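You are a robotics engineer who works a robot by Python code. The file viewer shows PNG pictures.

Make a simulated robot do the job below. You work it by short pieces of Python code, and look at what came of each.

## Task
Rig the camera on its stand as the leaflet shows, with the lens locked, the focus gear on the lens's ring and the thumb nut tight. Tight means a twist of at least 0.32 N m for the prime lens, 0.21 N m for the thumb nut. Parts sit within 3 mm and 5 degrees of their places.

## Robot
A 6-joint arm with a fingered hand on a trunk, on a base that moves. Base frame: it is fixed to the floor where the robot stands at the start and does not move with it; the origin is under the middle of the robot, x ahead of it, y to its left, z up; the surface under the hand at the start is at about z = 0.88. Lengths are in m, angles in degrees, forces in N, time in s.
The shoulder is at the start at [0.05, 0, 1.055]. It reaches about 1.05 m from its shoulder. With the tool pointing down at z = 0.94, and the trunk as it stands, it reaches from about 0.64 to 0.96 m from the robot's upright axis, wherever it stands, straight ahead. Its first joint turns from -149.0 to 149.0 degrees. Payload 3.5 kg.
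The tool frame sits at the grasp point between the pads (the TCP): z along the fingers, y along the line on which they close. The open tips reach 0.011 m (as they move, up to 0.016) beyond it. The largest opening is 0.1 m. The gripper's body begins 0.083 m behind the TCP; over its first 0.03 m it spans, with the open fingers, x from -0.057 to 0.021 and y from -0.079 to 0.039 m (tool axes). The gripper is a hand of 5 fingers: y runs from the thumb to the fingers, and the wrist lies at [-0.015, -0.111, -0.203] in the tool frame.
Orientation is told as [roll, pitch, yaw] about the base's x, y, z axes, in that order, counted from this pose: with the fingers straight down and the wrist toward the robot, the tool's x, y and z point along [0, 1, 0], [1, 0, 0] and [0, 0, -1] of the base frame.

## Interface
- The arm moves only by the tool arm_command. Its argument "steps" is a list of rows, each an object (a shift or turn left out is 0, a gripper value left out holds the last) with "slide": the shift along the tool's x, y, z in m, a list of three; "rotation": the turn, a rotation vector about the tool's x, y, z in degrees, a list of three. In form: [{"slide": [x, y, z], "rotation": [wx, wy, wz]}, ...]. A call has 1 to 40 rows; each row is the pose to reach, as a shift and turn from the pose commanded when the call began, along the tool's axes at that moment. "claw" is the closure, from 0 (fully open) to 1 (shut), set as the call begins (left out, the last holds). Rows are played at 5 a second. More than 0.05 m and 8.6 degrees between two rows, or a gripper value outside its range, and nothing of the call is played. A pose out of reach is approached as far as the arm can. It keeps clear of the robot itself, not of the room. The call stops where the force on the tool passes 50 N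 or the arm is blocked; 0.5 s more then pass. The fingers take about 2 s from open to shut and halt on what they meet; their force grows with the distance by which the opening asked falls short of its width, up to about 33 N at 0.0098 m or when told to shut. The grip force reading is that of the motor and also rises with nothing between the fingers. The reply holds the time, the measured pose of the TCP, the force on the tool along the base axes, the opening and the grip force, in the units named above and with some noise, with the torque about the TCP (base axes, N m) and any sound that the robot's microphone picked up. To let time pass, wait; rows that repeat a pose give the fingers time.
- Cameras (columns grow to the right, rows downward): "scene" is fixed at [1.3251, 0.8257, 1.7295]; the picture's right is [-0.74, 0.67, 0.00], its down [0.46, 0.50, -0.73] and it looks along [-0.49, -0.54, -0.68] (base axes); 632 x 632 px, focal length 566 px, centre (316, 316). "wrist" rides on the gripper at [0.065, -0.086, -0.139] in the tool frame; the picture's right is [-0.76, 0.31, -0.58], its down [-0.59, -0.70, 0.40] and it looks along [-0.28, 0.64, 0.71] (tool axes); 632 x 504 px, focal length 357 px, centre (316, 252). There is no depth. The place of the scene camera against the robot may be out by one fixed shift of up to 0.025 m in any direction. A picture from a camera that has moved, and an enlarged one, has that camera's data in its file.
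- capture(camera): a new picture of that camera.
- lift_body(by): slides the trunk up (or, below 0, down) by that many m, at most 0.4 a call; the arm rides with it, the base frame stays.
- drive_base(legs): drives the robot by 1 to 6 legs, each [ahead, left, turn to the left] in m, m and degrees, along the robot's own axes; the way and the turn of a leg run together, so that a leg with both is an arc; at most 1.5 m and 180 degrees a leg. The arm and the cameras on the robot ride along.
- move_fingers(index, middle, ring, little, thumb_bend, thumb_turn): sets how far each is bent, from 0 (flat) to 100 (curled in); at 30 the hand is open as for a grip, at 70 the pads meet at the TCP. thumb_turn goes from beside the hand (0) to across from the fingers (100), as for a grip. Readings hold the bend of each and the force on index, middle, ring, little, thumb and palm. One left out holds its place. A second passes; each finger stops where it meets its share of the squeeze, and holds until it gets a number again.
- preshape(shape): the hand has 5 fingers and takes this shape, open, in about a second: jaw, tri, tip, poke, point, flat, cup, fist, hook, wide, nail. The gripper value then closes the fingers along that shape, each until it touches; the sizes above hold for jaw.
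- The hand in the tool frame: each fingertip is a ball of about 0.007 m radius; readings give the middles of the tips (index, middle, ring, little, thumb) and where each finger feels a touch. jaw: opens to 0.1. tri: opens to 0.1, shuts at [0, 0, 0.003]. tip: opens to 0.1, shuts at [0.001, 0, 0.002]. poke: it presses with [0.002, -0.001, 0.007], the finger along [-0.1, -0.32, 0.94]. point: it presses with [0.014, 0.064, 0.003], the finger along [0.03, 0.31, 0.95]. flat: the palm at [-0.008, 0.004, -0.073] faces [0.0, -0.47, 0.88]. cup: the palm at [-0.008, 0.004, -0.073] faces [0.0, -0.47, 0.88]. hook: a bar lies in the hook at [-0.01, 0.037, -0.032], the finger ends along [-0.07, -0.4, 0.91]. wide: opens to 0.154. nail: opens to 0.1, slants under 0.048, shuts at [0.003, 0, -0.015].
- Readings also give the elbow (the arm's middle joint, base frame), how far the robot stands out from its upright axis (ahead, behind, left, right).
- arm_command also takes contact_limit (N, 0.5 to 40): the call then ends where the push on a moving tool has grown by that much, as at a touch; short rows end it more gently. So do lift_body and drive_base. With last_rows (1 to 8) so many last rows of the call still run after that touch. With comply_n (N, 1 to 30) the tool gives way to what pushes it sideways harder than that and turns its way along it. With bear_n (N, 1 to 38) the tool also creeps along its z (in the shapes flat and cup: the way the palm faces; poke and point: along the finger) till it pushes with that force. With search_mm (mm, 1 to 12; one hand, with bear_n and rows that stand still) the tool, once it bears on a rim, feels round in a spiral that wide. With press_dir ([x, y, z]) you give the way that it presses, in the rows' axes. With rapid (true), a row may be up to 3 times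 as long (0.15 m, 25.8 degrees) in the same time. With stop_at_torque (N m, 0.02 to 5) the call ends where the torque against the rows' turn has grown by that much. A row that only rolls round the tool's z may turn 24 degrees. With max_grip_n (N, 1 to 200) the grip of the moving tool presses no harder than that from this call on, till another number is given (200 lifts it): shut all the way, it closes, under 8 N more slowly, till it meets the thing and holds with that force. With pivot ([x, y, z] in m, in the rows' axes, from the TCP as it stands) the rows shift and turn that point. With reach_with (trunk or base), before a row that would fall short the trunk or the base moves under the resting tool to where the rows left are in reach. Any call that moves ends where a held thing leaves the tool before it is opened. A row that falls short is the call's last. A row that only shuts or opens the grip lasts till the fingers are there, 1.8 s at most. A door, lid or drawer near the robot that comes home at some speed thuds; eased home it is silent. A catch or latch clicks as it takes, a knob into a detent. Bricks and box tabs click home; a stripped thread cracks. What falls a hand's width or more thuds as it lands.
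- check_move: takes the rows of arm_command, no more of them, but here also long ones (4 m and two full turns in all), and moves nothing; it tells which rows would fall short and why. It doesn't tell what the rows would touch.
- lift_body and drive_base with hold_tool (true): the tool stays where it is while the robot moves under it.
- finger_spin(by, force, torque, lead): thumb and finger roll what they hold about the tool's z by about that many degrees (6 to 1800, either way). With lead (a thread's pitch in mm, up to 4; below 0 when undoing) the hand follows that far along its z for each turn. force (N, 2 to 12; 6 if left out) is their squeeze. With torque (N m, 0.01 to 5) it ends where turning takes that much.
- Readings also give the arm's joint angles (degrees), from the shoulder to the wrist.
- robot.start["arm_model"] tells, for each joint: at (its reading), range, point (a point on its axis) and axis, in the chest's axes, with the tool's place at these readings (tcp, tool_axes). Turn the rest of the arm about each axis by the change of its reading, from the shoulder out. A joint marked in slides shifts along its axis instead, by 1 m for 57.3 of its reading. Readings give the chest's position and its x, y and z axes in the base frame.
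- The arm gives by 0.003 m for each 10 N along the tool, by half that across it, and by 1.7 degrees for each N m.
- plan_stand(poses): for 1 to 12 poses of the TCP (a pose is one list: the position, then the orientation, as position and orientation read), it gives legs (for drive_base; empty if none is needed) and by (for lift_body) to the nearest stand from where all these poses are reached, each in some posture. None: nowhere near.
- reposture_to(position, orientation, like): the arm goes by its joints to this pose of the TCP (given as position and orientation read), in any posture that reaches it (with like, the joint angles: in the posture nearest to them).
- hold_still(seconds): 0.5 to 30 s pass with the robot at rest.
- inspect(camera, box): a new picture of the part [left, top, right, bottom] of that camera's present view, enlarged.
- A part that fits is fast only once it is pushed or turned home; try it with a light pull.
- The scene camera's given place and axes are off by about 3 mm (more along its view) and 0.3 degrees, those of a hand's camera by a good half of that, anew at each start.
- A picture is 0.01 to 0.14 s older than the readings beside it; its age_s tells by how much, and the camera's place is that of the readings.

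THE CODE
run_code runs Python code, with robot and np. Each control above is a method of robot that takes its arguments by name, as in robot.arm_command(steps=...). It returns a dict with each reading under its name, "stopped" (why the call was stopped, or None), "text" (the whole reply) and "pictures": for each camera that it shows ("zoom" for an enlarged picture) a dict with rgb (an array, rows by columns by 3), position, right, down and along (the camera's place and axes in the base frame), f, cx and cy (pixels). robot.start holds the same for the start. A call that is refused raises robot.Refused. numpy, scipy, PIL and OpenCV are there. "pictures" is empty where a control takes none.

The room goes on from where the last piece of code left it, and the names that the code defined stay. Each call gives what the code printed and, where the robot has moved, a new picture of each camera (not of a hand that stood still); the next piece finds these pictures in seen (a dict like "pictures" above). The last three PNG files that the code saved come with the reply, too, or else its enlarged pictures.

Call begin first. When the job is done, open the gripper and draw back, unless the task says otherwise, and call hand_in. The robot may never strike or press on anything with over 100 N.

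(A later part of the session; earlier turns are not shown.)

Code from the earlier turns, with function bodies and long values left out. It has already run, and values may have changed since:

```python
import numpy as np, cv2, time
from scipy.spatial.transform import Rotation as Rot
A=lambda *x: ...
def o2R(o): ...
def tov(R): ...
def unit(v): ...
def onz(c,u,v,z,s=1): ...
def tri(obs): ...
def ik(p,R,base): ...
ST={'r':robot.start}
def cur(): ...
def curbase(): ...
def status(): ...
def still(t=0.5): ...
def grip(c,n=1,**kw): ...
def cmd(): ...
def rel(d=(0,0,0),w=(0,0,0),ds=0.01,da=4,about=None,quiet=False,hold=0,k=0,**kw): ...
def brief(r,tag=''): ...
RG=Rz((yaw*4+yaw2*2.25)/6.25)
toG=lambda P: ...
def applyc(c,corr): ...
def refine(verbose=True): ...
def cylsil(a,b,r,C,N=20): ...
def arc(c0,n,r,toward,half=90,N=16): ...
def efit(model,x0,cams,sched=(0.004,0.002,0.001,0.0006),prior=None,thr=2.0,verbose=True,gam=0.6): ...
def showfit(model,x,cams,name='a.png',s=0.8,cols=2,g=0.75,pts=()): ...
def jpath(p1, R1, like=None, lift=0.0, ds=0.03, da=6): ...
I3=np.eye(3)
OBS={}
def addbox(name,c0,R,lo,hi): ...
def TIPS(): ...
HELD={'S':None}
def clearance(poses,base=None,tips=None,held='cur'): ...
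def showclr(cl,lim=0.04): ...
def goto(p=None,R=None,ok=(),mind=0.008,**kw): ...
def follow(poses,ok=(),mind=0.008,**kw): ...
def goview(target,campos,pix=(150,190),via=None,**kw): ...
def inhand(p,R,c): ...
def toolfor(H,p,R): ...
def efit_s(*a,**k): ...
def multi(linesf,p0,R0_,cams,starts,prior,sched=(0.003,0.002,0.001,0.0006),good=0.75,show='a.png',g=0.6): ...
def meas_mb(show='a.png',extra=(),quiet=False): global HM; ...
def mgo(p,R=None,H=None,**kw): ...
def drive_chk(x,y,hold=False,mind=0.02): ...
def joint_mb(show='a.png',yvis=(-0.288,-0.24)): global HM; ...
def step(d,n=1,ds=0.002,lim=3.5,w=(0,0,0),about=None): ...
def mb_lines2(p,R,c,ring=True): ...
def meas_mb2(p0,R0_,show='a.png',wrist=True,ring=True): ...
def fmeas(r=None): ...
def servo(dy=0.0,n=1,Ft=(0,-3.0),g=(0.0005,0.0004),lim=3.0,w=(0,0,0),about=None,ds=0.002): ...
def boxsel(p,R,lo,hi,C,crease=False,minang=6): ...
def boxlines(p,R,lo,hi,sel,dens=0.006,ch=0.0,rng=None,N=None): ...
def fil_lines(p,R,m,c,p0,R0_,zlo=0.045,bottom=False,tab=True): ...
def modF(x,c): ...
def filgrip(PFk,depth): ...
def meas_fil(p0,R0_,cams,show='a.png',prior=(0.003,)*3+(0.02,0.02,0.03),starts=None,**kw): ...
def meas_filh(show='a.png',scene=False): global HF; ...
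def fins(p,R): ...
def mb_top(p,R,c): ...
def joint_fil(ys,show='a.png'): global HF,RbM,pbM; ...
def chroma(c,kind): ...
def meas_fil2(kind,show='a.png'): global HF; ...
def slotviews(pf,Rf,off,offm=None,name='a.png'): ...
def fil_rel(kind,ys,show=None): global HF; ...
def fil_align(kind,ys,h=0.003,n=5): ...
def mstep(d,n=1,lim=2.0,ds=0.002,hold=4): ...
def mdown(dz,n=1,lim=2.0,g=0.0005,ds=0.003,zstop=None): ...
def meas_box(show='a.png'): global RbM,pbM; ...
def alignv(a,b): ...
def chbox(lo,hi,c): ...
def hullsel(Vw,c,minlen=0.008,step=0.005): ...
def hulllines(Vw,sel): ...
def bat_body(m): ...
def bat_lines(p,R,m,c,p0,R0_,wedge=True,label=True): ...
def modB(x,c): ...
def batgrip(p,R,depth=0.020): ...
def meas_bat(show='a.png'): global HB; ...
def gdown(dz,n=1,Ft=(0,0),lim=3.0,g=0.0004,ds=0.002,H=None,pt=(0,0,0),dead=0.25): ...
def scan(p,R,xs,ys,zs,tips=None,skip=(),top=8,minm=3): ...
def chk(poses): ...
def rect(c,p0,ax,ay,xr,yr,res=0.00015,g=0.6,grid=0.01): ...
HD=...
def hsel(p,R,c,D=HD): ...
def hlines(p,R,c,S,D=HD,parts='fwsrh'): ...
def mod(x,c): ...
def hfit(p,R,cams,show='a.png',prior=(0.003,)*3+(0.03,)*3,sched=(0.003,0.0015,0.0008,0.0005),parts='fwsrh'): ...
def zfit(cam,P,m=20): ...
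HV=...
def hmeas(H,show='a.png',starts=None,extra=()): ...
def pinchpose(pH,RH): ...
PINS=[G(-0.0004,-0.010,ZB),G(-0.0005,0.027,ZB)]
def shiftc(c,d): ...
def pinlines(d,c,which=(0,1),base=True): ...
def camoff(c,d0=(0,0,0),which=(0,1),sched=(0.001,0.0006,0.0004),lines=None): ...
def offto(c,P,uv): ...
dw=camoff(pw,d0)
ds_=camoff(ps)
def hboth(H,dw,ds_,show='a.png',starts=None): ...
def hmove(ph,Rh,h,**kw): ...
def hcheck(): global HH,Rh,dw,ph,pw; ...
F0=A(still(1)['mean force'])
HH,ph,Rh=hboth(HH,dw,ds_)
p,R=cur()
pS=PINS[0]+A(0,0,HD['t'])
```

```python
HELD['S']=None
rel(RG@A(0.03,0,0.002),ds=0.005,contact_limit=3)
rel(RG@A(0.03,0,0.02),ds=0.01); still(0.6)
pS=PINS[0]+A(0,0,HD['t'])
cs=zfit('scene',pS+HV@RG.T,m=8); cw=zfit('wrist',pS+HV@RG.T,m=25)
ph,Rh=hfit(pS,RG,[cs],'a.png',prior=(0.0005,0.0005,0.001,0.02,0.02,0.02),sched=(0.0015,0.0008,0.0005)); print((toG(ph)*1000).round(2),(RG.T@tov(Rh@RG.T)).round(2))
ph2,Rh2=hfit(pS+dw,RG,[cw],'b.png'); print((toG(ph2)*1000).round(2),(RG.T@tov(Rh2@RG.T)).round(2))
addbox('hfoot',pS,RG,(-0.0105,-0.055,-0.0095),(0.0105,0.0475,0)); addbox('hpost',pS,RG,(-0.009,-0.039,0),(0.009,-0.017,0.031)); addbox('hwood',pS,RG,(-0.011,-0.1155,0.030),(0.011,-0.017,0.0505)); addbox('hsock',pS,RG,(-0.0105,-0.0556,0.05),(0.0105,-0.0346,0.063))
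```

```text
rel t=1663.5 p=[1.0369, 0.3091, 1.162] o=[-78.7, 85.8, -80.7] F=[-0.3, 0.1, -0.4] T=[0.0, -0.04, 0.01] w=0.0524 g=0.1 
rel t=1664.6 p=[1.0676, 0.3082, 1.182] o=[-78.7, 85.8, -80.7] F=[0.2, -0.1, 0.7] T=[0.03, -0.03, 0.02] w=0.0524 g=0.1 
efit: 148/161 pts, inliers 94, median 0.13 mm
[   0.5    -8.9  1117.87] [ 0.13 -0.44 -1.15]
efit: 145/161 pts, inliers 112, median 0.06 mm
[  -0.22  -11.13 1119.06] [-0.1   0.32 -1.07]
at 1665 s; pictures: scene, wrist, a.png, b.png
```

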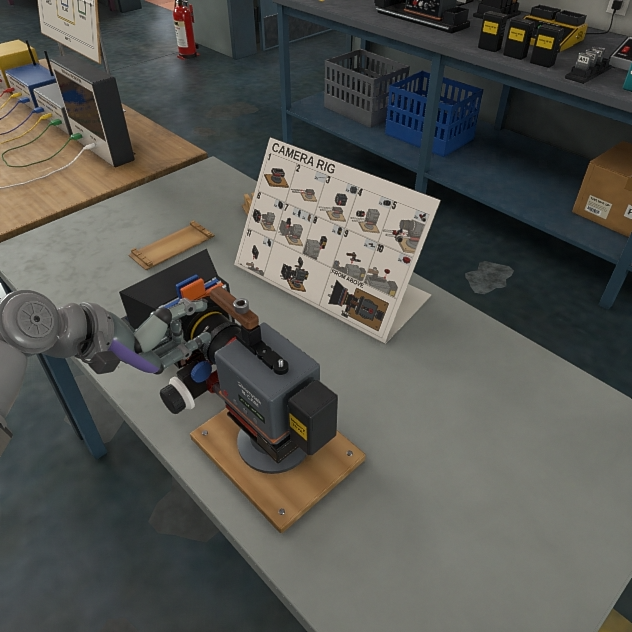

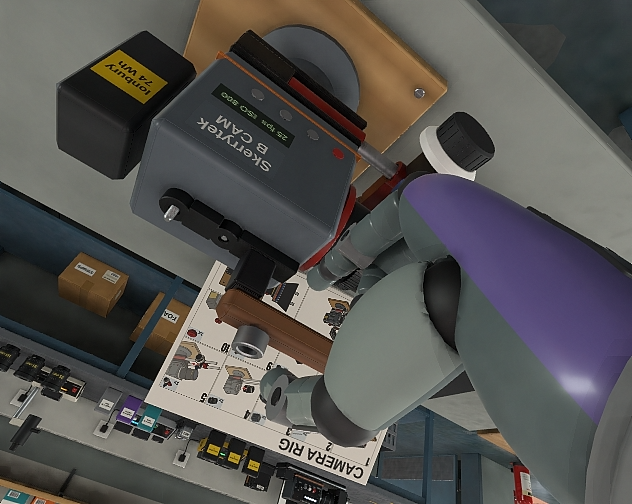

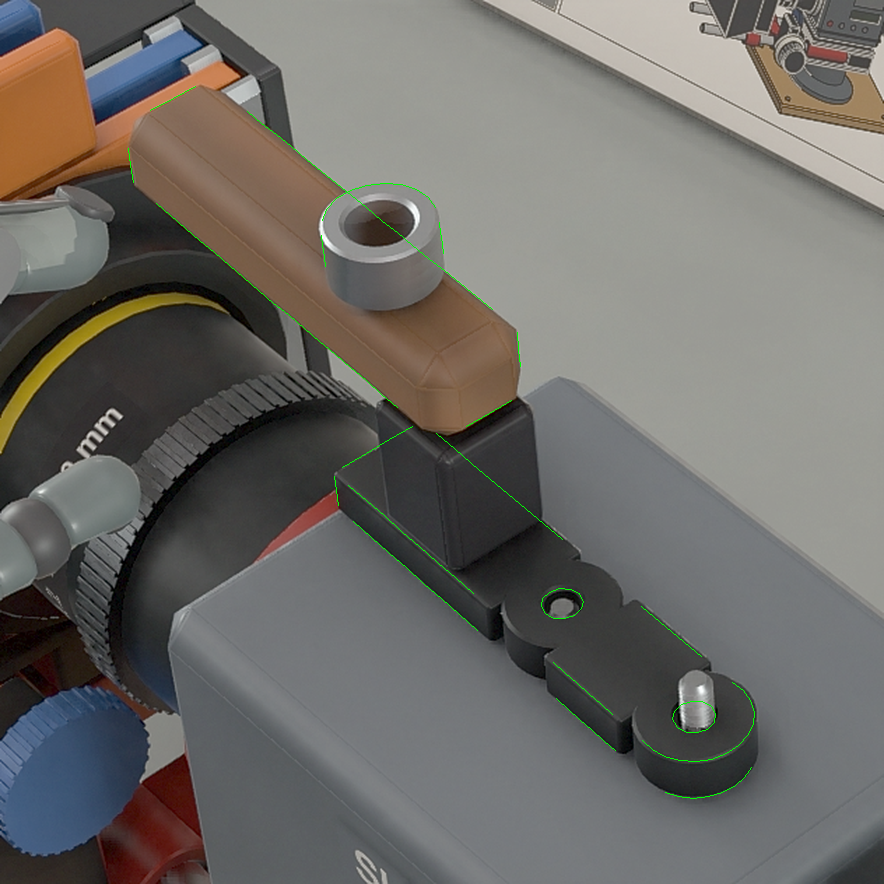

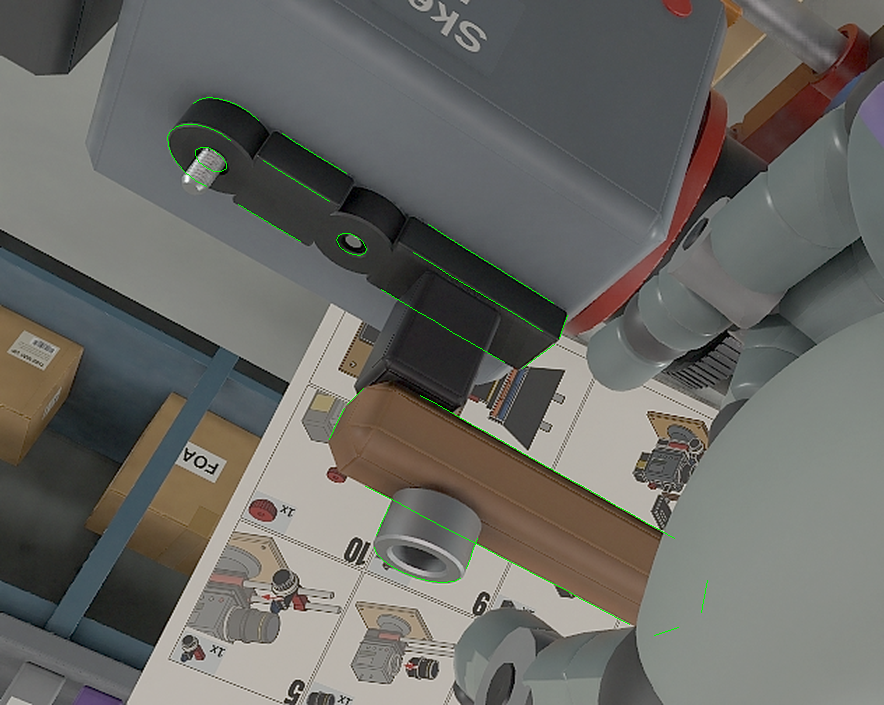

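```python
zn=look('scene',A(0.852,0.133,0.89),0.1,'a.png')
tipsN=A([[0.0,0.029,0.004],[-0.009,-0.012,-0.032],[-0.024,-0.016,-0.041],[-0.033,-0.016,-0.048],[0,-0.030,0.003]])
for yaw in (40,60,75,90,105,120,135):
    print('yaw',yaw); scan(A(0.852,0.133,0.892),o2R([0,0,yaw]),np.arange(1.45,1.75,0.05),np.arange(-0.5,0.05,0.1),(1.21,),tipsN,('table','nut'),2)
print({k:(np.round(v[2],3),np.round(v[3],3)) for k,v in OBS.items() if k in('mb','stage','tabs','rods')})
```

```text
yaw 40
   [  1.45  -0.3  180.     1.21] [ 29.  81.   0.  14. -34. -95. 112.] 20.0 {'mb': (19, 'palm')}
   [  1.45  -0.2  180.     1.21] [ 22.  80.   0.  12. -32. -98. 119.] 16.6 {'mb': (19, 'palm')}
yaw 60
   [  1.45  -0.3  180.     1.21] [ 29.  80.   0.  12. -37. -83.  96.] 28.7 {'mb': (13, 'palm')}
   [  1.45  -0.2  180.     1.21] [ 21.  80.   0.   9. -37. -87. 103.] 28.0 {'mb': (13, 'palm')}
yaw 75
   [  1.45  -0.4  180.     1.21] [ 37.  81.   0.  13. -37. -70.  78.] 22.7 {'mb': (11, 'palm')}
   [  1.45  -0.3  180.     1.21] [ 30.  80.   0.  10. -37. -73.  84.] 35.1 {'mb': (11, 'palm')}
yaw 90
   [  1.45  -0.4  180.     1.21] [ 38.  80.   0.  12. -33. -60.  63.] 27.9 {'mb': (12, 'palm'), 'stage': (39, 'palm')}
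   [  1.45  -0.3  180.     1.21] [ 31.  80.   0.   9. -35. -63.  71.] 35.2 {'mb': (12, 'palm'), 'stage': (39, 'palm')}
yaw 105
   [  1.45  -0.4  180.     1.21] [ 40.  80.   0.  11. -26. -51.  46.] 31.7 {'mb': (1, 'palm')}
   [  1.45  -0.3  180.     1.21] [ 33.  79.   0.   8. -30. -54.  54.] 30.7 {'mb': (1, 'palm')}
yaw 120
   [  1.45  -0.4  180.     1.21] [ 43.  80.   0.  11. -15. -45.  24.] 33.8 {'mb': (-11, 'palm'), 'stage': (39, 'palm')}
   [  1.45  -0.3  180.     1.21] [ 36.  79.   0.   7. -20. -46.  34.] 27.9 {'mb': (-11, 'palm'), 'stage': (39, 'palm')}
yaw 135
   [  1.45  -0.4  180.     1.21] [ 45.  80.   0.  11.   0. -43.  -1.] 33.9 {'mb': (-31, 'wrist'), 'stage': (30, 'palm')}
   [  1.45  -0.3  180.     1.21] [ 39.  79.   0.   7.  -6. -42.  10.] 27.0 {'mb': (-31, 'wrist'), 'stage': (30, 'palm')}
{'rods': (array([-0.038, -0.29 ,  0.958]), array([0.038, 0.   , 0.976])), 'mb': (array([-0.085, -0.098, -0.066]), array([ 0.085, -0.032,  0.066])), 'stage': (array([-0.061, -0.032, -0.098]), array([0.061, 0.012, 0.059])), 'tabs': (array([-0.02 , -0.026,  0.05 ]), array([ 0.02 , -0.004,  0.085]))}
at 1665 s; pictures: a.png
```

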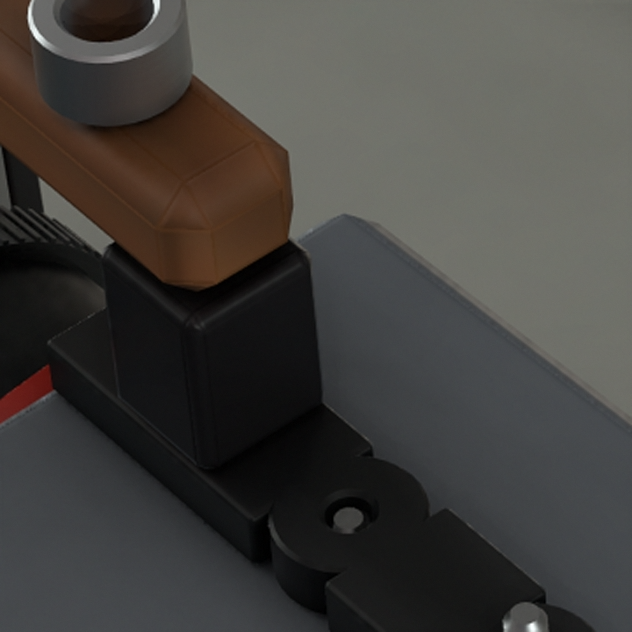

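```python
goto(cmd()[0]+A(0.04,0,0.07))
poses,q0,q1=jpath(A(1.09,0.44,1.26),o2R([0,0,195]),lift=0.03); print(q0.round(0),q1.round(0)); follow(poses)
print(status())
drive_chk(1.77,-0.1); print(status(),cur()[0])
```

```text
goto t=1666.6 p=[1.1069, 0.3084, 1.2515] o=[-77.7, 85.9, -79.7] F=[-0.6, -0.2, 0.1] T=[0.0, -0.02, 0.0] w=0.0524 g=0.0 
[ -39.  106.    0.    4.  -32.  -65. -134.] [-16. 115.   0.   7.  -0. -78.   0.]
{}
30 rows; sweep [1.0068 0.2333 1.1838] [1.2845 0.5202 1.4163] margin 16.3
follow t=1673.4 p=[1.0908, 0.4402, 1.2602] o=[-0.2, -0.1, -164.8] F=[-0.5, -0.5, 0.2] T=[-0.03, 0.0, -0.02] w=0.0524 g=0.0 
q [-15.3, 114.9, 0.0, 6.9, 0.3, -77.9, -0.4] base [  1.7691   0.6251 179.4      1.2117] ff [0.0, 0.1, 0.0, 0.0, 0.0, 0.1] bend [49.0, 91.0, 93.0, 96.0, 53.0, 100.0] tip
None
  drive clr {}
drive t=1677.6 p=[1.0924, -0.2918, 1.2599] o=[-0.3, 0.0, -164.7] F=[-0.5, -0.7, -0.2] T=[-0.01, -0.03, -0.04] w=0.0524 g=0.1 
  base [  1.7711  -0.1089 179.8      1.2099]
q [-15.3, 114.9, 0.0, 6.9, 0.2, -77.9, -0.5] base [  1.7711  -0.1089 179.8      1.2099] ff [0.1, 0.0, 0.0, 0.1, 0.0, 0.1] bend [49.0, 91.0, 93.0, 96.0, 53.0, 100.0] tip
None [ 1.0924 -0.2918  1.2599]
at 1678 s; pictures: scene, wrist
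```

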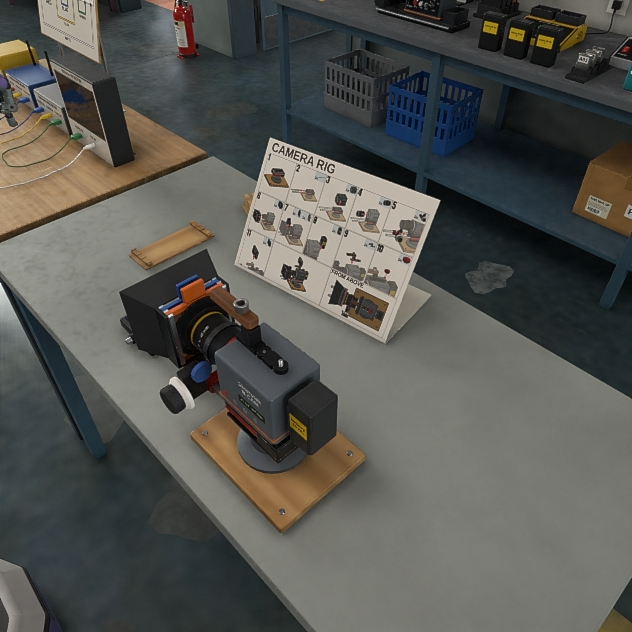

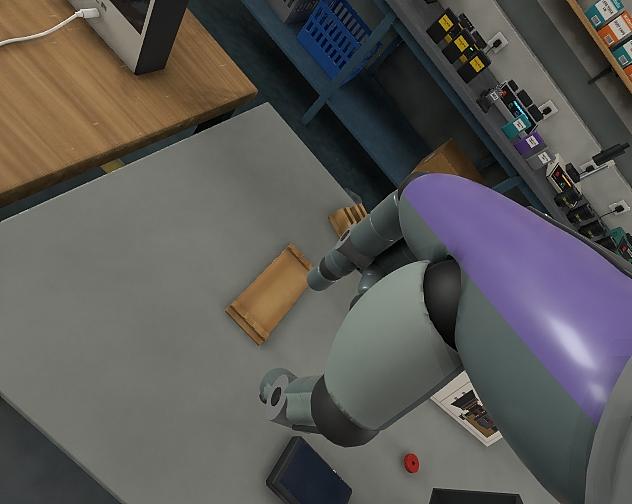

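```python
goto(A(1.15,0.10,1.26),o2R([0,0,130]))
drive_chk(1.46,-0.3); print(status(),cur()[0])
goto(A(0.85,0.0,1.12),o2R([0,0,90]))
goto(A(0.852,0.10,1.0),o2R([0,0,60])); still(0.6); print(status())
n1=look('wrist',A(0.852,0.133,0.887),0.07,'a.png',1.3)
```

```text
goto t=1682.0 p=[1.1516, 0.1006, 1.2595] o=[0.2, 0.1, 130.0] F=[-0.1, 0.6, -0.4] T=[0.06, 0.0, 0.01] w=0.0524 g=0.1 
  drive clr {}
drive t=1684.6 p=[0.8348, -0.0921, 1.258] o=[0.1, 0.1, 130.0] F=[0.3, 0.6, 1.1] T=[0.05, -0.01, 0.04] w=0.0524 g=0.1 
  base [  1.4605  -0.3009 179.2      1.2098]
q [14.7, 116.4, 0.0, 4.9, -20.0, -84.9, 31.0] base [  1.4605  -0.3009 179.2      1.2098] ff [0.0, 0.0, 0.0, 0.0, 0.1, 0.1] bend [49.0, 91.0, 93.0, 96.0, 53.0, 100.0] tip
None [ 0.8348 -0.0921  1.258 ]
goto t=1686.9 p=[0.8511, 0.0008, 1.1211] o=[0.1, 0.1, 89.9] F=[0.3, 0.0, -0.6] T=[0.01, 0.02, -0.02] w=0.0524 g=0.1 
goto t=1689.2 p=[0.8515, 0.1014, 1.0007] o=[0.0, 0.1, 60.3] F=[-0.3, 0.0, -0.6] T=[-0.03, 0.03, 0.0] w=0.0524 g=0.0 
q [25.9, 89.4, 0.0, 10.7, -36.8, -91.5, 93.0] base [  1.4608  -0.3008 179.2      1.2109] ff [0.0, 0.0, 0.1, 0.1, 0.1, 0.0] bend [49.0, 91.0, 93.0, 96.0, 53.0, 100.0] tip
None
at 1690 s; pictures: scene, wrist, a.png
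```

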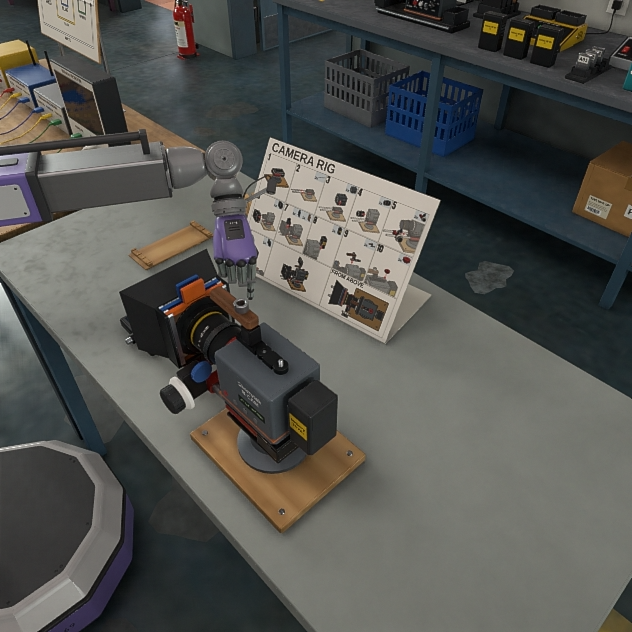

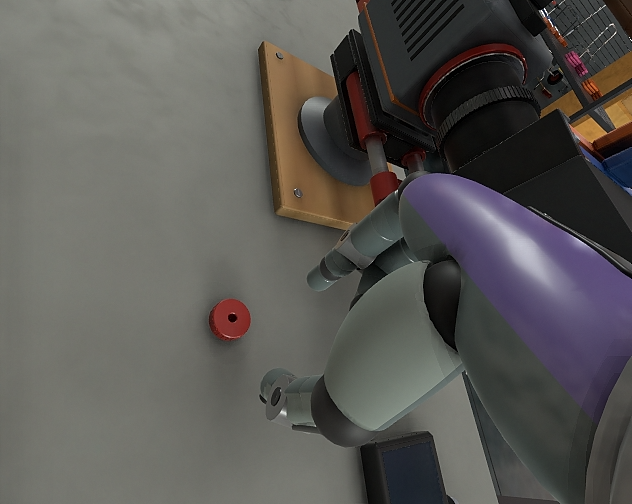

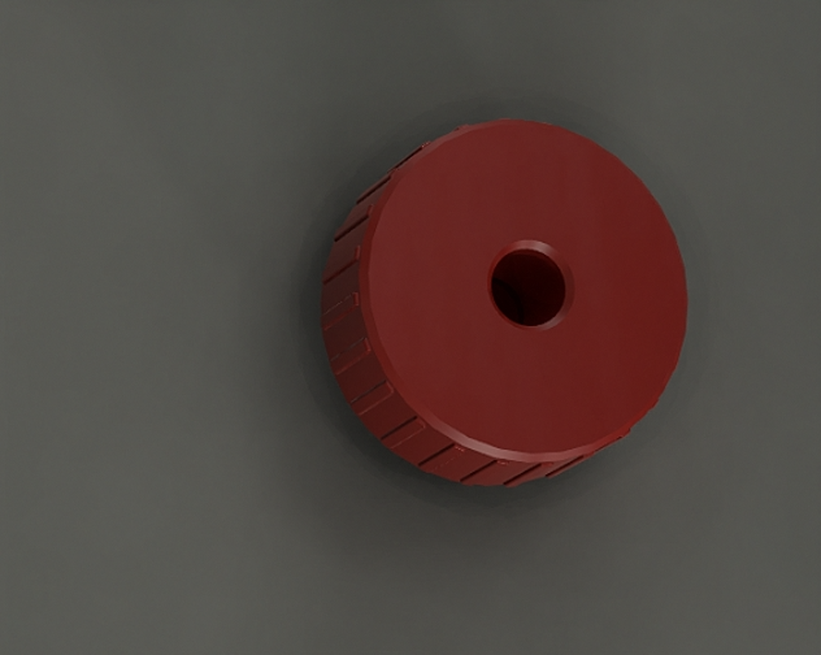

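```python
n1=applyc(n1,refine())
RN=o2R([0,0,45]); grip(0.52)
goto(A(0.852,0.128,0.935),RN); still(0.6)
n2=look('wrist',A(0.852,0.133,0.887),0.07,'b.png',1.0); co=refine(); n2c=applyc(n2,co)
print(onz(n1,530,283,0.893,1.3))
```

```text
refine n 2 [ 0.58 -0.05  0.46] [ 0.03 -0.04 -0.02] res 0.7
grip t=1690.0 p=[0.8511, 0.1018, 1.0008] o=[0.0, 0.1, 60.4] F=[0.08, -0.02, 0.06] T=[0.01, -0.02, -0.01] w=0.0524 g=0.0 
  ff [0.1, 0.0, 0.0, 0.0, 0.0, 0.0]
goto t=1691.4 p=[0.8525, 0.1284, 0.9339] o=[-0.1, 0.0, 44.7] F=[-0.1, -0.1, -0.8] T=[0.02, 0.0, 0.0] w=0.0524 g=0.1 
refine n 2 [-0.45  0.64  0.15] [ 0.02 -0.02  0.06] res 0.4
[0.8612 0.1357 0.893 ]
at 1692 s; pictures: scene, wrist, b.png
```

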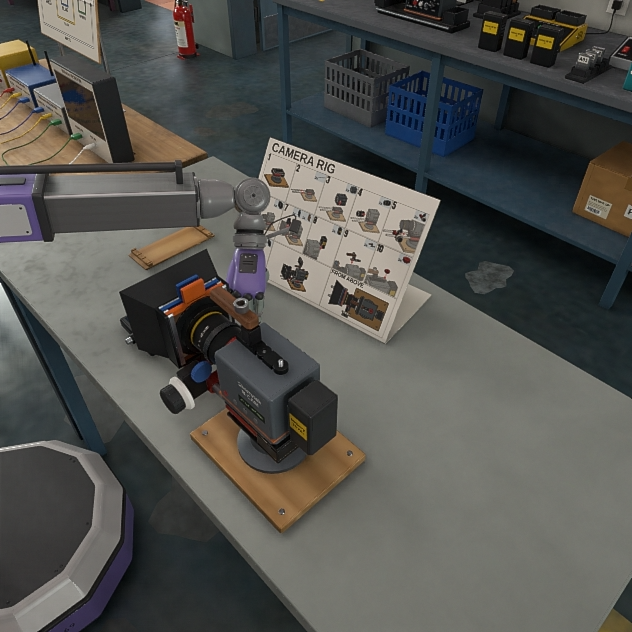

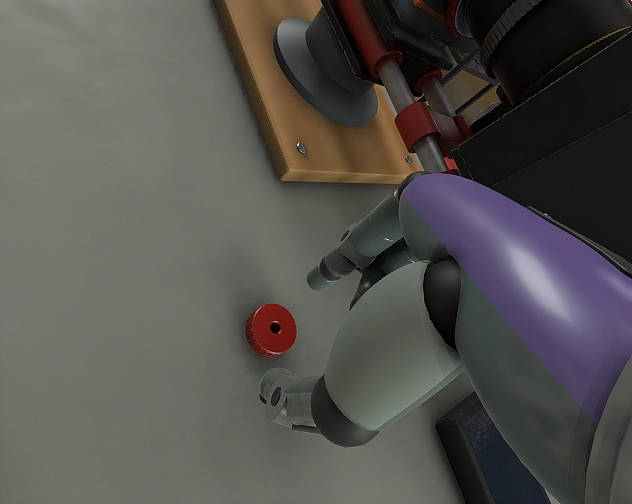

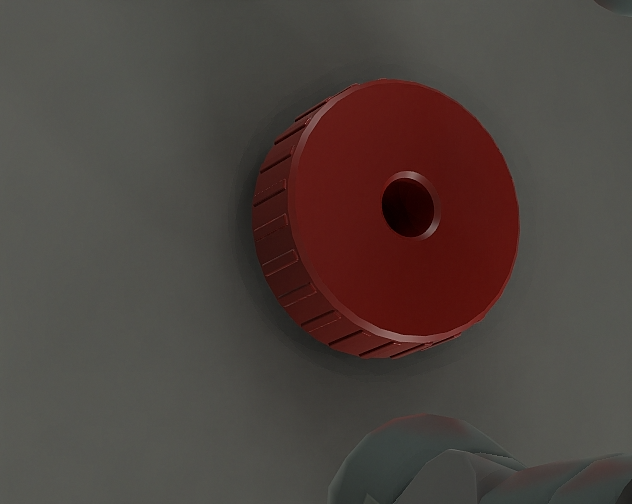

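```python
X,e=tri([(n1,530,283,1.3),(n2c,411,205)]); print(X,e)
ND=dict(r=0.015,h=0.012,rh=0.0039,ch=0.0008)
def nlines(p,R,c,D=ND,parts='tbhs'):
    C=c['position']; u=R[:,2]; L=[]
    if 't' in parts: L.append(arc(p-u*0.0003,u,D['r']-0.0003,p-C,80,18))
    if 'b' in parts: L.append(arc(p-u*(D['h']-D['ch']),u,D['r'],C-p,75,18))
    if 's' in parts: L+=cylsil(p-u*0.002,p-u*(D['h']-0.002),D['r']+0.0001,C,3)
    if 'h' in parts: L.append(arc(p-u*0.0008,u,D['rh']-0.0007,p-C,70,8)); L.append(arc(p,u,D['rh'],p-C,70,8)); L.append(arc(p,u,D['r']-D['ch'],C-p,70,14))
    return L
def mod(x,c):
    D=dict(ND); D['r']+=x[3]; D['h']+=x[4]; return nlines(X+x[:3],I3,c,D)
x=efit(mod,np.zeros(5),[n1,n2c],sched=(0.0015,0.0008,0.0004),prior=[0.002]*5); print(X+x[:3],x*1000); showfit(mod,x,[n1,n2c],'a.png',s=1,g=0.7)
```

```text
[0.8604 0.1351 0.8949] [0.06, 0.06]
efit: 137/144 pts, inliers 135, median 0.10 mm
[0.8609 0.1351 0.8941] [ 0.5115  0.0236 -0.8076  0.0513 -2.1317]
at 1692 s; pictures: a.png
```

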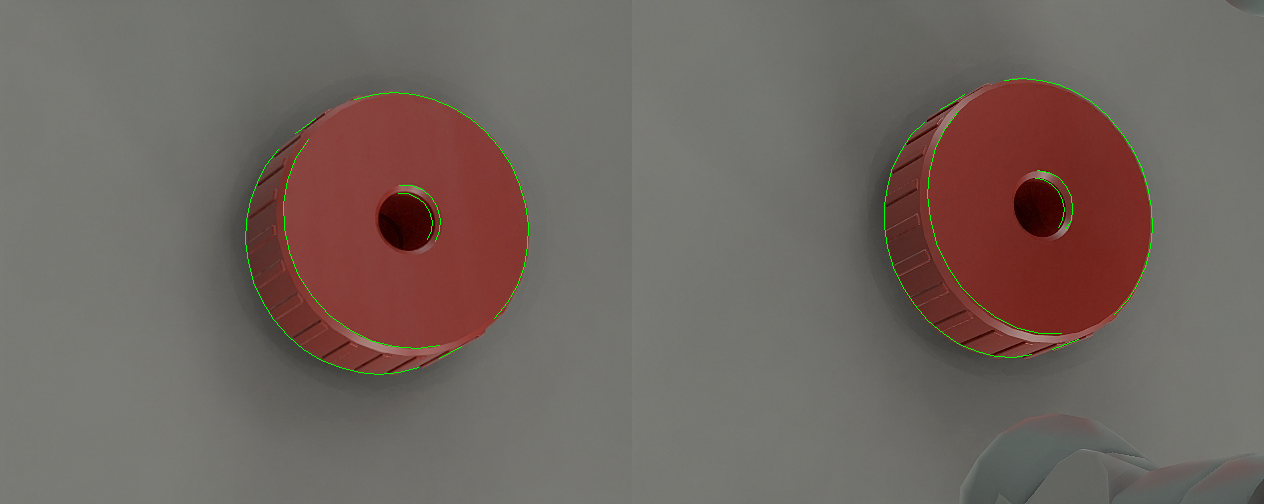

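```python
PN=X+x[:3]
goto(A(0.85,0.08,0.99),o2R([0,0,70]))
goview(PN,A(0.84,-0.08,0.975),pix=(130,250)); print(status())
n3=look('wrist',PN-A(0,0,0.006),0.07,'b.png',1.0); co=refine(); n3c=applyc(n3,co); print(n3['position'])
```

```text
goto t=1693.7 p=[0.8502, 0.0792, 0.9894] o=[0.0, 0.1, 70.0] F=[0.1, -0.1, 0.8] T=[0.0, 0.0, 0.0] w=0.0524 g=0.1 
goto t=1697.0 p=[0.8919, 0.0867, 0.9906] o=[-57.4, -23.8, 132.7] F=[-0.8, 0.1, -0.5] T=[0.01, -0.01, 0.01] w=0.0524 g=0.1 
q [16.7, 74.7, 0.0, 5.6, -85.8, -71.3, 52.4] base [  1.4608  -0.3008 179.2      1.2109] ff [0.0, 0.1, 0.0, 0.0, 0.0, 0.0] bend [49.0, 91.0, 93.0, 96.0, 53.0, 100.0] tip
None
refine n 1 [-0.25  0.14 -0.16] [-0.01  0.02  0.03] res 0.2
[ 0.8383 -0.0792  0.9746]
at 1698 s; pictures: scene, wrist, b.png
```

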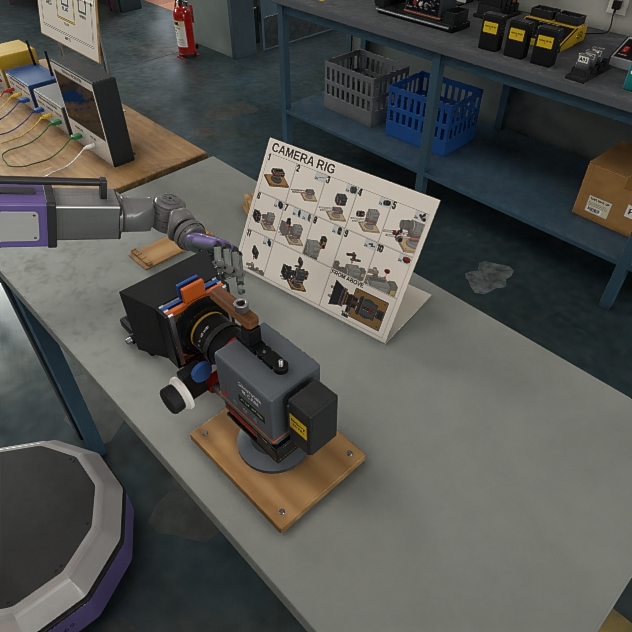

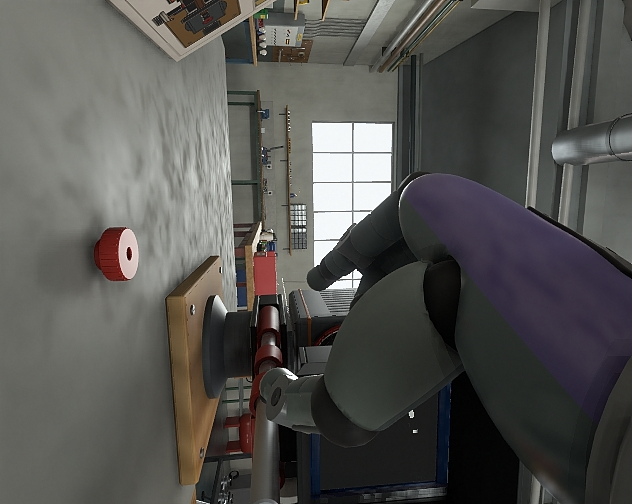

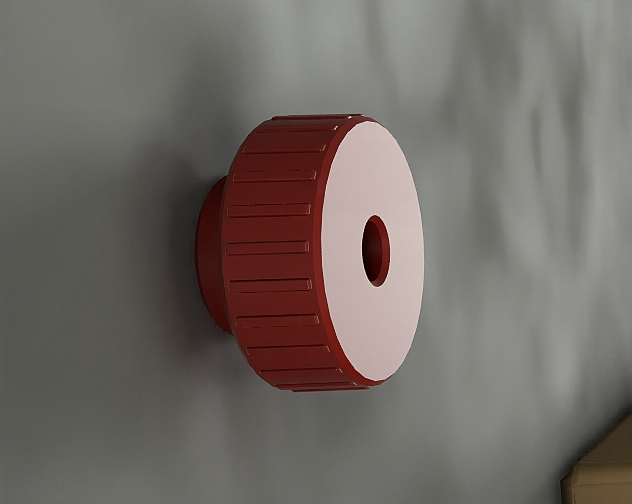

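```python
ND.update(h=0.010,cr=0.0095,H=0.015)
def nlines(p,R,c,D=ND,parts='tbhs'):
    C=c['position']; u=R[:,2]; L=[]
    if 't' in parts: L.append(arc(p,u,D['r']-D['ch'],p-C,70,18) if unit(C-p)@u<0.7 else arc(p-u*D['ch'],u,D['r'],p-C,70,18))
    if 'b' in parts: L.append(arc(p-u*(D['h']-D['ch']),u,D['r'],C-p,75,18))
    if 's' in parts: L+=cylsil(p-u*0.002,p-u*(D['h']-0.002),D['r']+0.0002,C,3)
    if 'h' in parts: L.append(circle(p,u,D['rh'],16)); L.append(arc(p,u,D['r']-D['ch'],C-p,70,14))
    if 'c' in parts: L.append(arc(p-u*(D['H']-0.0004),u,D['cr'],C-p,55,14))
    return L
X2,e=tri([(n1,530,283,1.3),(n2c,411,205),(n3c,376,251)]); print(X2,e)
def mod(x,c):
    D=dict(ND); D['r']+=x[3]; D['h']+=x[4]; D['cr']+=x[5]; D['H']+=x[6]; return nlines(X2+x[:3]+(x[7:10] if c is n3c else 0),I3,c,D,'tbhsc' if c is n3c else 'tbhs')
x=efit(mod,np.zeros(10),[n1,n2c,n3c],sched=(0.0015,0.0008,0.0004),prior=[0.002]*7+[0.0003]*3); print(X2+x[:3],x*1000); showfit(mod,x,[n1,n2c,n3c],'a.png',s=0.8,g=0.7,cols=3)
PN=X2+x[:3]; ND['r']+=x[3]; ND['h']+=x[4]; ND['cr']+=x[5]; ND['H']+=x[6]; print(ND)
goto(A(0.85,0.07,1.0),o2R([0,0,70]))
tp=PN-A(0,0,0.005-0.0035)
for yaw in (30,38,45,60):
    R_=o2R([0,0,yaw]); print(yaw,showclr(clearance([(tp,R_)])),ik(tp,R_,curbase())[0].round(0),chk([(tp+A(0,0,0.05),R_),(tp,R_)]))
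```

```text
[0.8608 0.1352 0.8941] [0.13, 0.11, 0.03]
efit: 226/233 pts, inliers 223, median 0.06 mm
[0.8609 0.1351 0.8941] [ 0.0784 -0.1268 -0.0297  0.0002  0.1178 -1.2974  0.4072 -0.128  -0.6584  0.3217]
{'r': np.float64(0.015000171062261319), 'h': np.float64(0.010117790795112406), 'rh': 0.0039, 'ch': 0.0008, 'cr': np.float64(0.008202593990022995), 'H': np.float64(0.015407245398469957)}
goto t=1700.8 p=[0.8498, 0.071, 1.0017] o=[-0.1, 0.1, 69.8] F=[0.5, -0.4, 0.2] T=[0.02, 0.04, -0.02] w=0.0524 g=0.0 
30 {'nut': (-5, 'finger4'), 'table': (1, 'finger0'), 'mb': (15, 'palm')} [  29.   81.    0.   15.  -32. -100.  120.] None
38 {'nut': (-6, 'finger4'), 'table': (1, 'finger0'), 'mb': (11, 'palm')} [ 29.  81.   0.  14. -34. -96. 113.] None
45 {'nut': (-3, 'finger4'), 'table': (1, 'finger0'), 'mb': (8, 'palm')} [ 28.  81.   0.  14. -35. -92. 108.] None
60 {'table': (1, 'finger0'), 'nut': (2, 'finger4'), 'mb': (4, 'palm')} [ 28.  80.   0.  12. -37. -83.  96.] None
at 1701 s; pictures: scene, wrist, a.png
```

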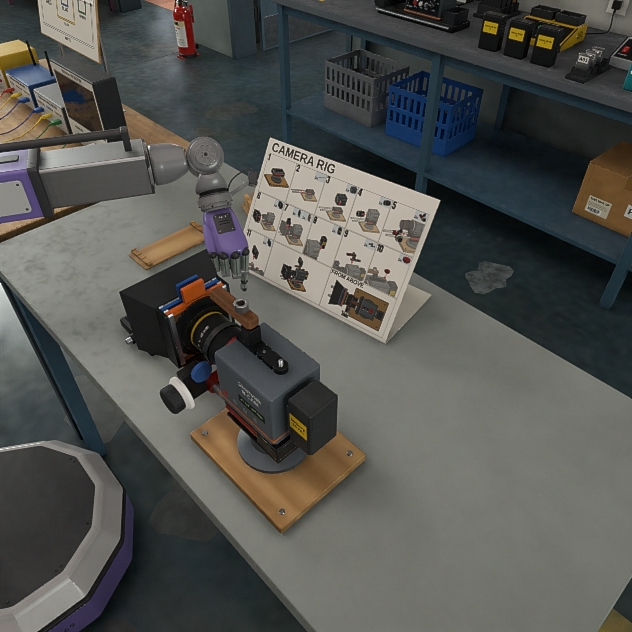

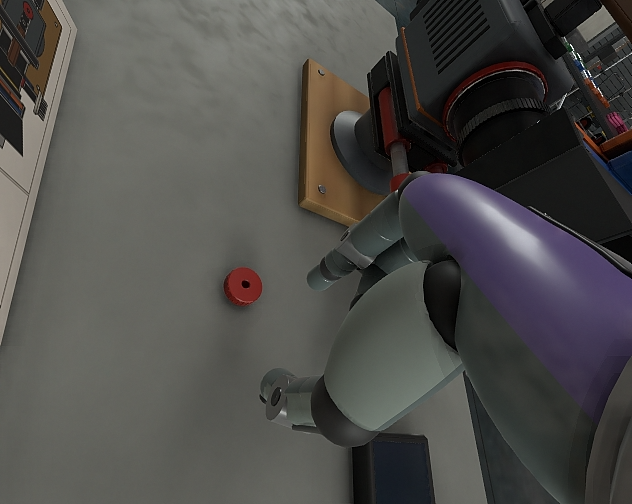

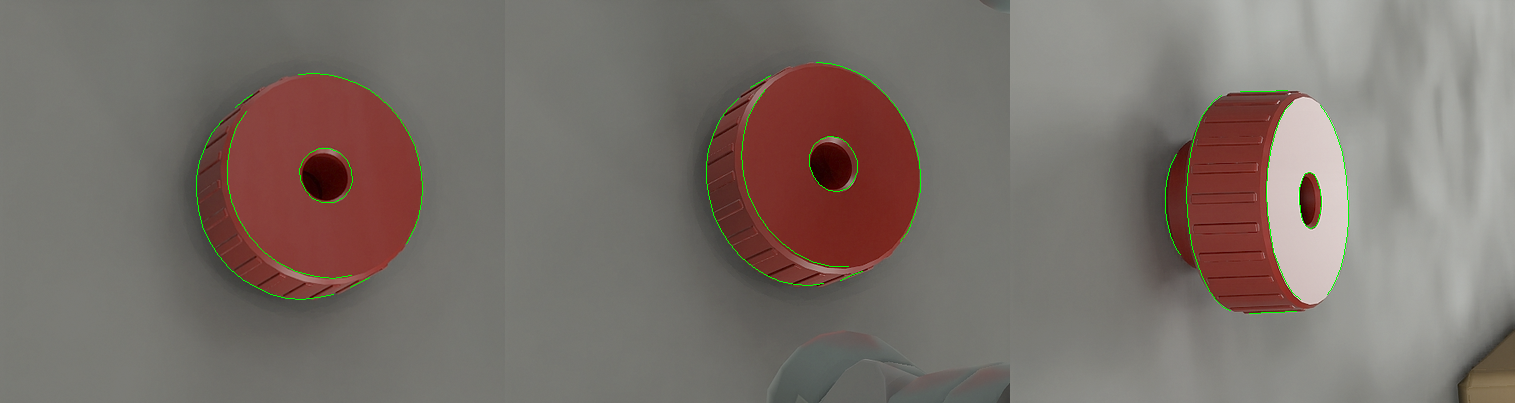

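```python
RN=o2R([0,0,30]); addbox('nut',PN,I3,(-0.011,-0.011,-0.015),(0.011,0.011,0))
tp=PN-A(0,0,0.005-0.0035)-RN@A(0.0002,-0.001,0)
goto(A(0.853,0.128,0.97),RN)
goto(tp+A(0,0,0.022),RN,ds=0.01); still(0.6)
def nfit(p,R,cams,show='a.png',prior=(0.002,)*3+(0.05,0.05),parts='tbhs',sched=(0.002,0.001,0.0005)):
    def pose(x): return p+x[:3],Rot.from_rotvec(R@A(x[3],x[4],0)).as_matrix()@R
    m=lambda x,c:nlines(*pose(x),c,ND,parts)
    x=efit(m,np.zeros(5),cams,sched=sched,prior=list(prior))
    if show: showfit(m,x,cams,show,s=1,g=0.7,cols=len(cams))
    return pose(x)
c=look('wrist',PN-A(0,0,0.005),0.06); p2,R2=nfit(PN,I3,[c],prior=(0.002,0.002,0.0003,0.003,0.003)); print((p2-PN)*1000)
```

```text
goto t=1703.1 p=[0.853, 0.1294, 0.9693] o=[0.1, 0.2, 30.1] F=[1.1, 0.1, -0.1] T=[0.01, 0.0, 0.0] w=0.0524 g=0.0 
goto t=1705.2 p=[0.862, 0.1356, 0.9137] o=[0.0, 0.3, 30.2] F=[0.5, 0.8, -0.3] T=[0.0, -0.01, -0.03] w=0.0524 g=0.2 
efit: 68/73 pts, inliers 67, median 0.08 mm
[ 0.5793 -0.1601 -0.7973]
at 1706 s; pictures: scene, wrist, a.png
```

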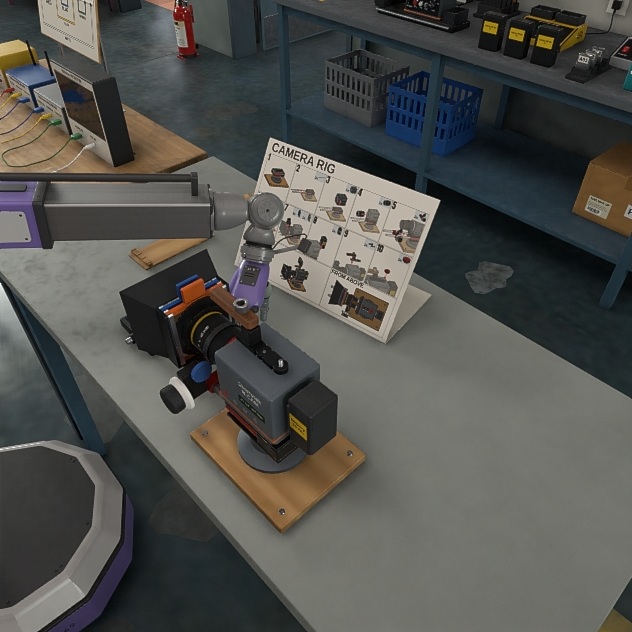

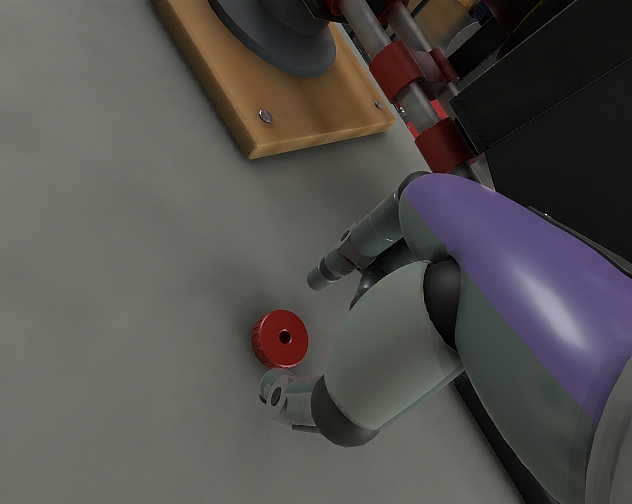

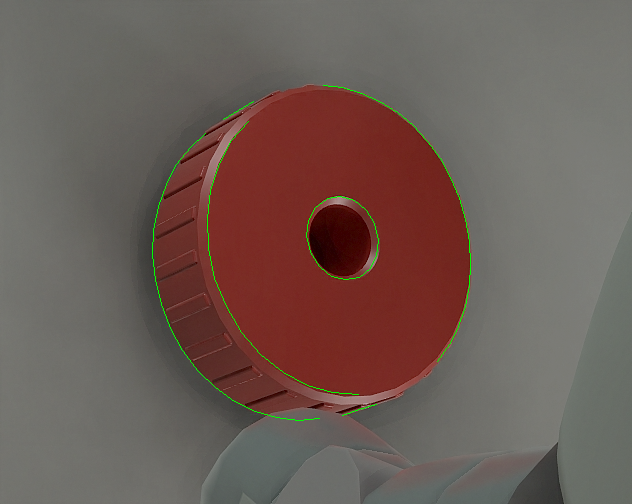

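```python
tp=p2-A(0,0,0.005-0.0037)-RN@A(0.0002,-0.001,0); print(tp)
goto(tp+A(0,0,0.006),RN,ok=('table','nut'),ds=0.004,contact_limit=2)
goto(tp,RN,ok=('table','nut'),ds=0.002,contact_limit=2); r=still(0.6); brief(r)
p,R=cur(); print((R.T@(p2-p)*1000).round(1))
```

```text
[0.8624 0.1353 0.892 ]
goto t=1707.6 p=[0.8637, 0.1348, 0.8974] o=[0.0, 0.3, 30.2] F=[0.4, -0.6, -0.3] T=[-0.04, -0.01, 0.01] w=0.0524 g=0.0 
goto t=1709.4 p=[0.8616, 0.1367, 0.891] o=[0.2, -0.3, 30.1] F=[-1.1, 0.7, 0.2] T=[0.0, -0.02, 0.0] w=0.0525 g=0.1 
 t=1710.0 p=[0.8605, 0.1359, 0.8923] o=[-0.1, 0.0, 29.6] F=[-0.23, -0.21, 0.12] T=[-0.01, -0.04, 0.01] w=0.0525 g=0.0 
[-1.3  0.3 -1. ]
at 1710 s; pictures: scene, wrist
```

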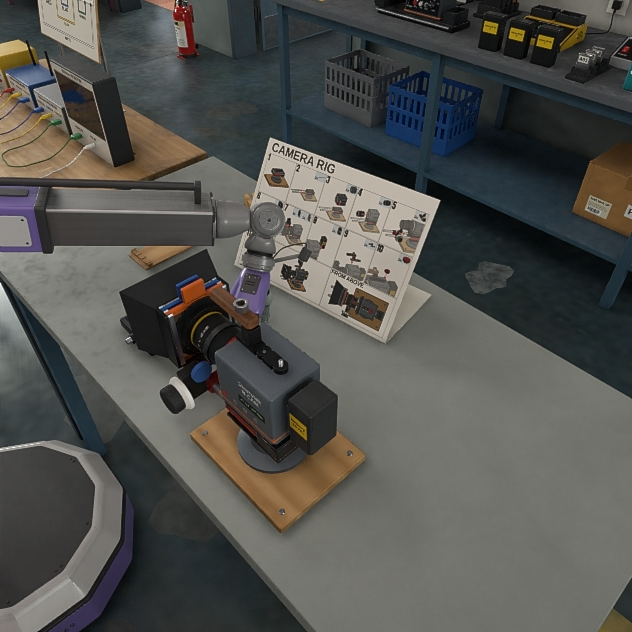

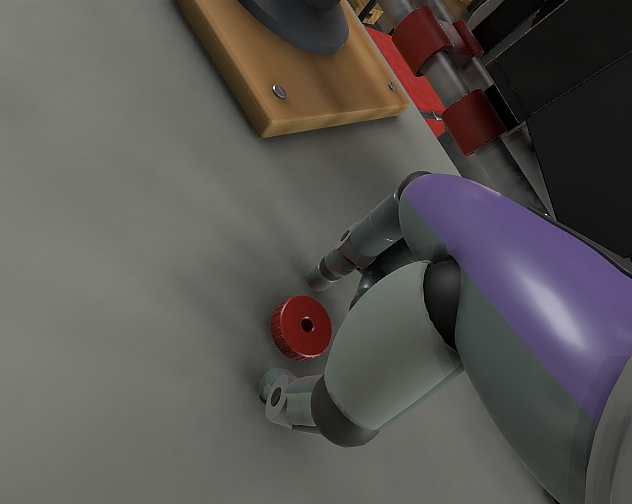

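```python
for i in range(4):
    c=look('wrist',p2-A(0,0,0.005),0.06); p2,R2=nfit(p2,I3,[c],prior=(0.002,0.002,0.0003,0.003,0.003),show=None)
    p,R=cur(); e=R.T@(p2-p)-A(0.0002,-0.001,-0.0013); print((e*1000).round(1))
    if abs(e[0])<0.0005 and abs(e[1])<0.0015 and abs(e[2])<0.0009: break
    rel(R@e*0.8,quiet=True); still(0.5)
grip(0.66,2,max_grip_n=3); grip(1.0,4,max_grip_n=3); grip(1.0,3,max_grip_n=7); print(TIPS())
c=look('wrist',p2-A(0,0,0.005),0.06); p3,R3=nfit(p2,I3,[c]); HN=inhand(p3,R3,c); print(HN[0]*1000,HN[1][:,2],R3[:,2])
```

```text
efit: 73/73 pts, inliers 72, median 0.07 mm
[-1.2 -0.3  0.3]
efit: 73/73 pts, inliers 72, median 0.07 mm
[ 0.9 -0.5  0.2]
efit: 73/73 pts, inliers 72, median 0.07 mm
[ 0.8 -0.5  0.2]
efit: 73/73 pts, inliers 71, median 0.07 mm
[-1.1  1.3  0.3]
grip t=1715.4 p=[0.863, 0.135, 0.8924] o=[0.1, -0.1, 29.9] F=[-0.19, -0.11, 1.88] T=[0.01, 0.02, 0.02] w=0.0286 g=0.1 touch: [-, -, -, -, [0.004, -0.0253, 0.0116]]
  ff [0.0, 0.0, 0.1, 0.0, 1.7, 0.0]
grip t=1716.7 p=[0.8626, 0.1348, 0.8921] o=[0.1, -0.1, 29.9] F=[-0.21, -0.09, 1.39] T=[-0.01, 0.04, -0.01] w=0.0291 g=2.8 touch: [[0.0011, 0.0121, 0.003], -, -, -, [0.0011, -0.0199, 0.0056]]
  ff [2.9, 0.0, 0.0, 0.1, 4.5, 0.0]
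grip t=1717.7 p=[0.8625, 0.1347, 0.8922] o=[0.1, -0.1, 29.9] F=[-0.72, -0.18, 1.71] T=[-0.03, 0.05, -0.02] w=0.0268 g=7.2 touch: [[0.0013, 0.0131, 0.0025], -, -, -, [0.0002, -0.0176, 0.0052]]
  ff [6.3, 0.0, 0.1, 0.0, 8.0, 0.0]
[[ 0.      0.018   0.0052]
 [-0.0073 -0.0163 -0.0477]
 [-0.0232 -0.0199 -0.0545]
 [-0.0314 -0.0173 -0.0619]
 [-0.0002 -0.0219  0.0031]]
efit: 58/73 pts, inliers 45, median 0.14 mm
[ 0.8542 -1.0131 -1.4686] [-0.0068 -0.0317 -0.9995] [-0.0247 -0.0241  0.9994]
at 1718 s; pictures: scene, wrist, a.png
```

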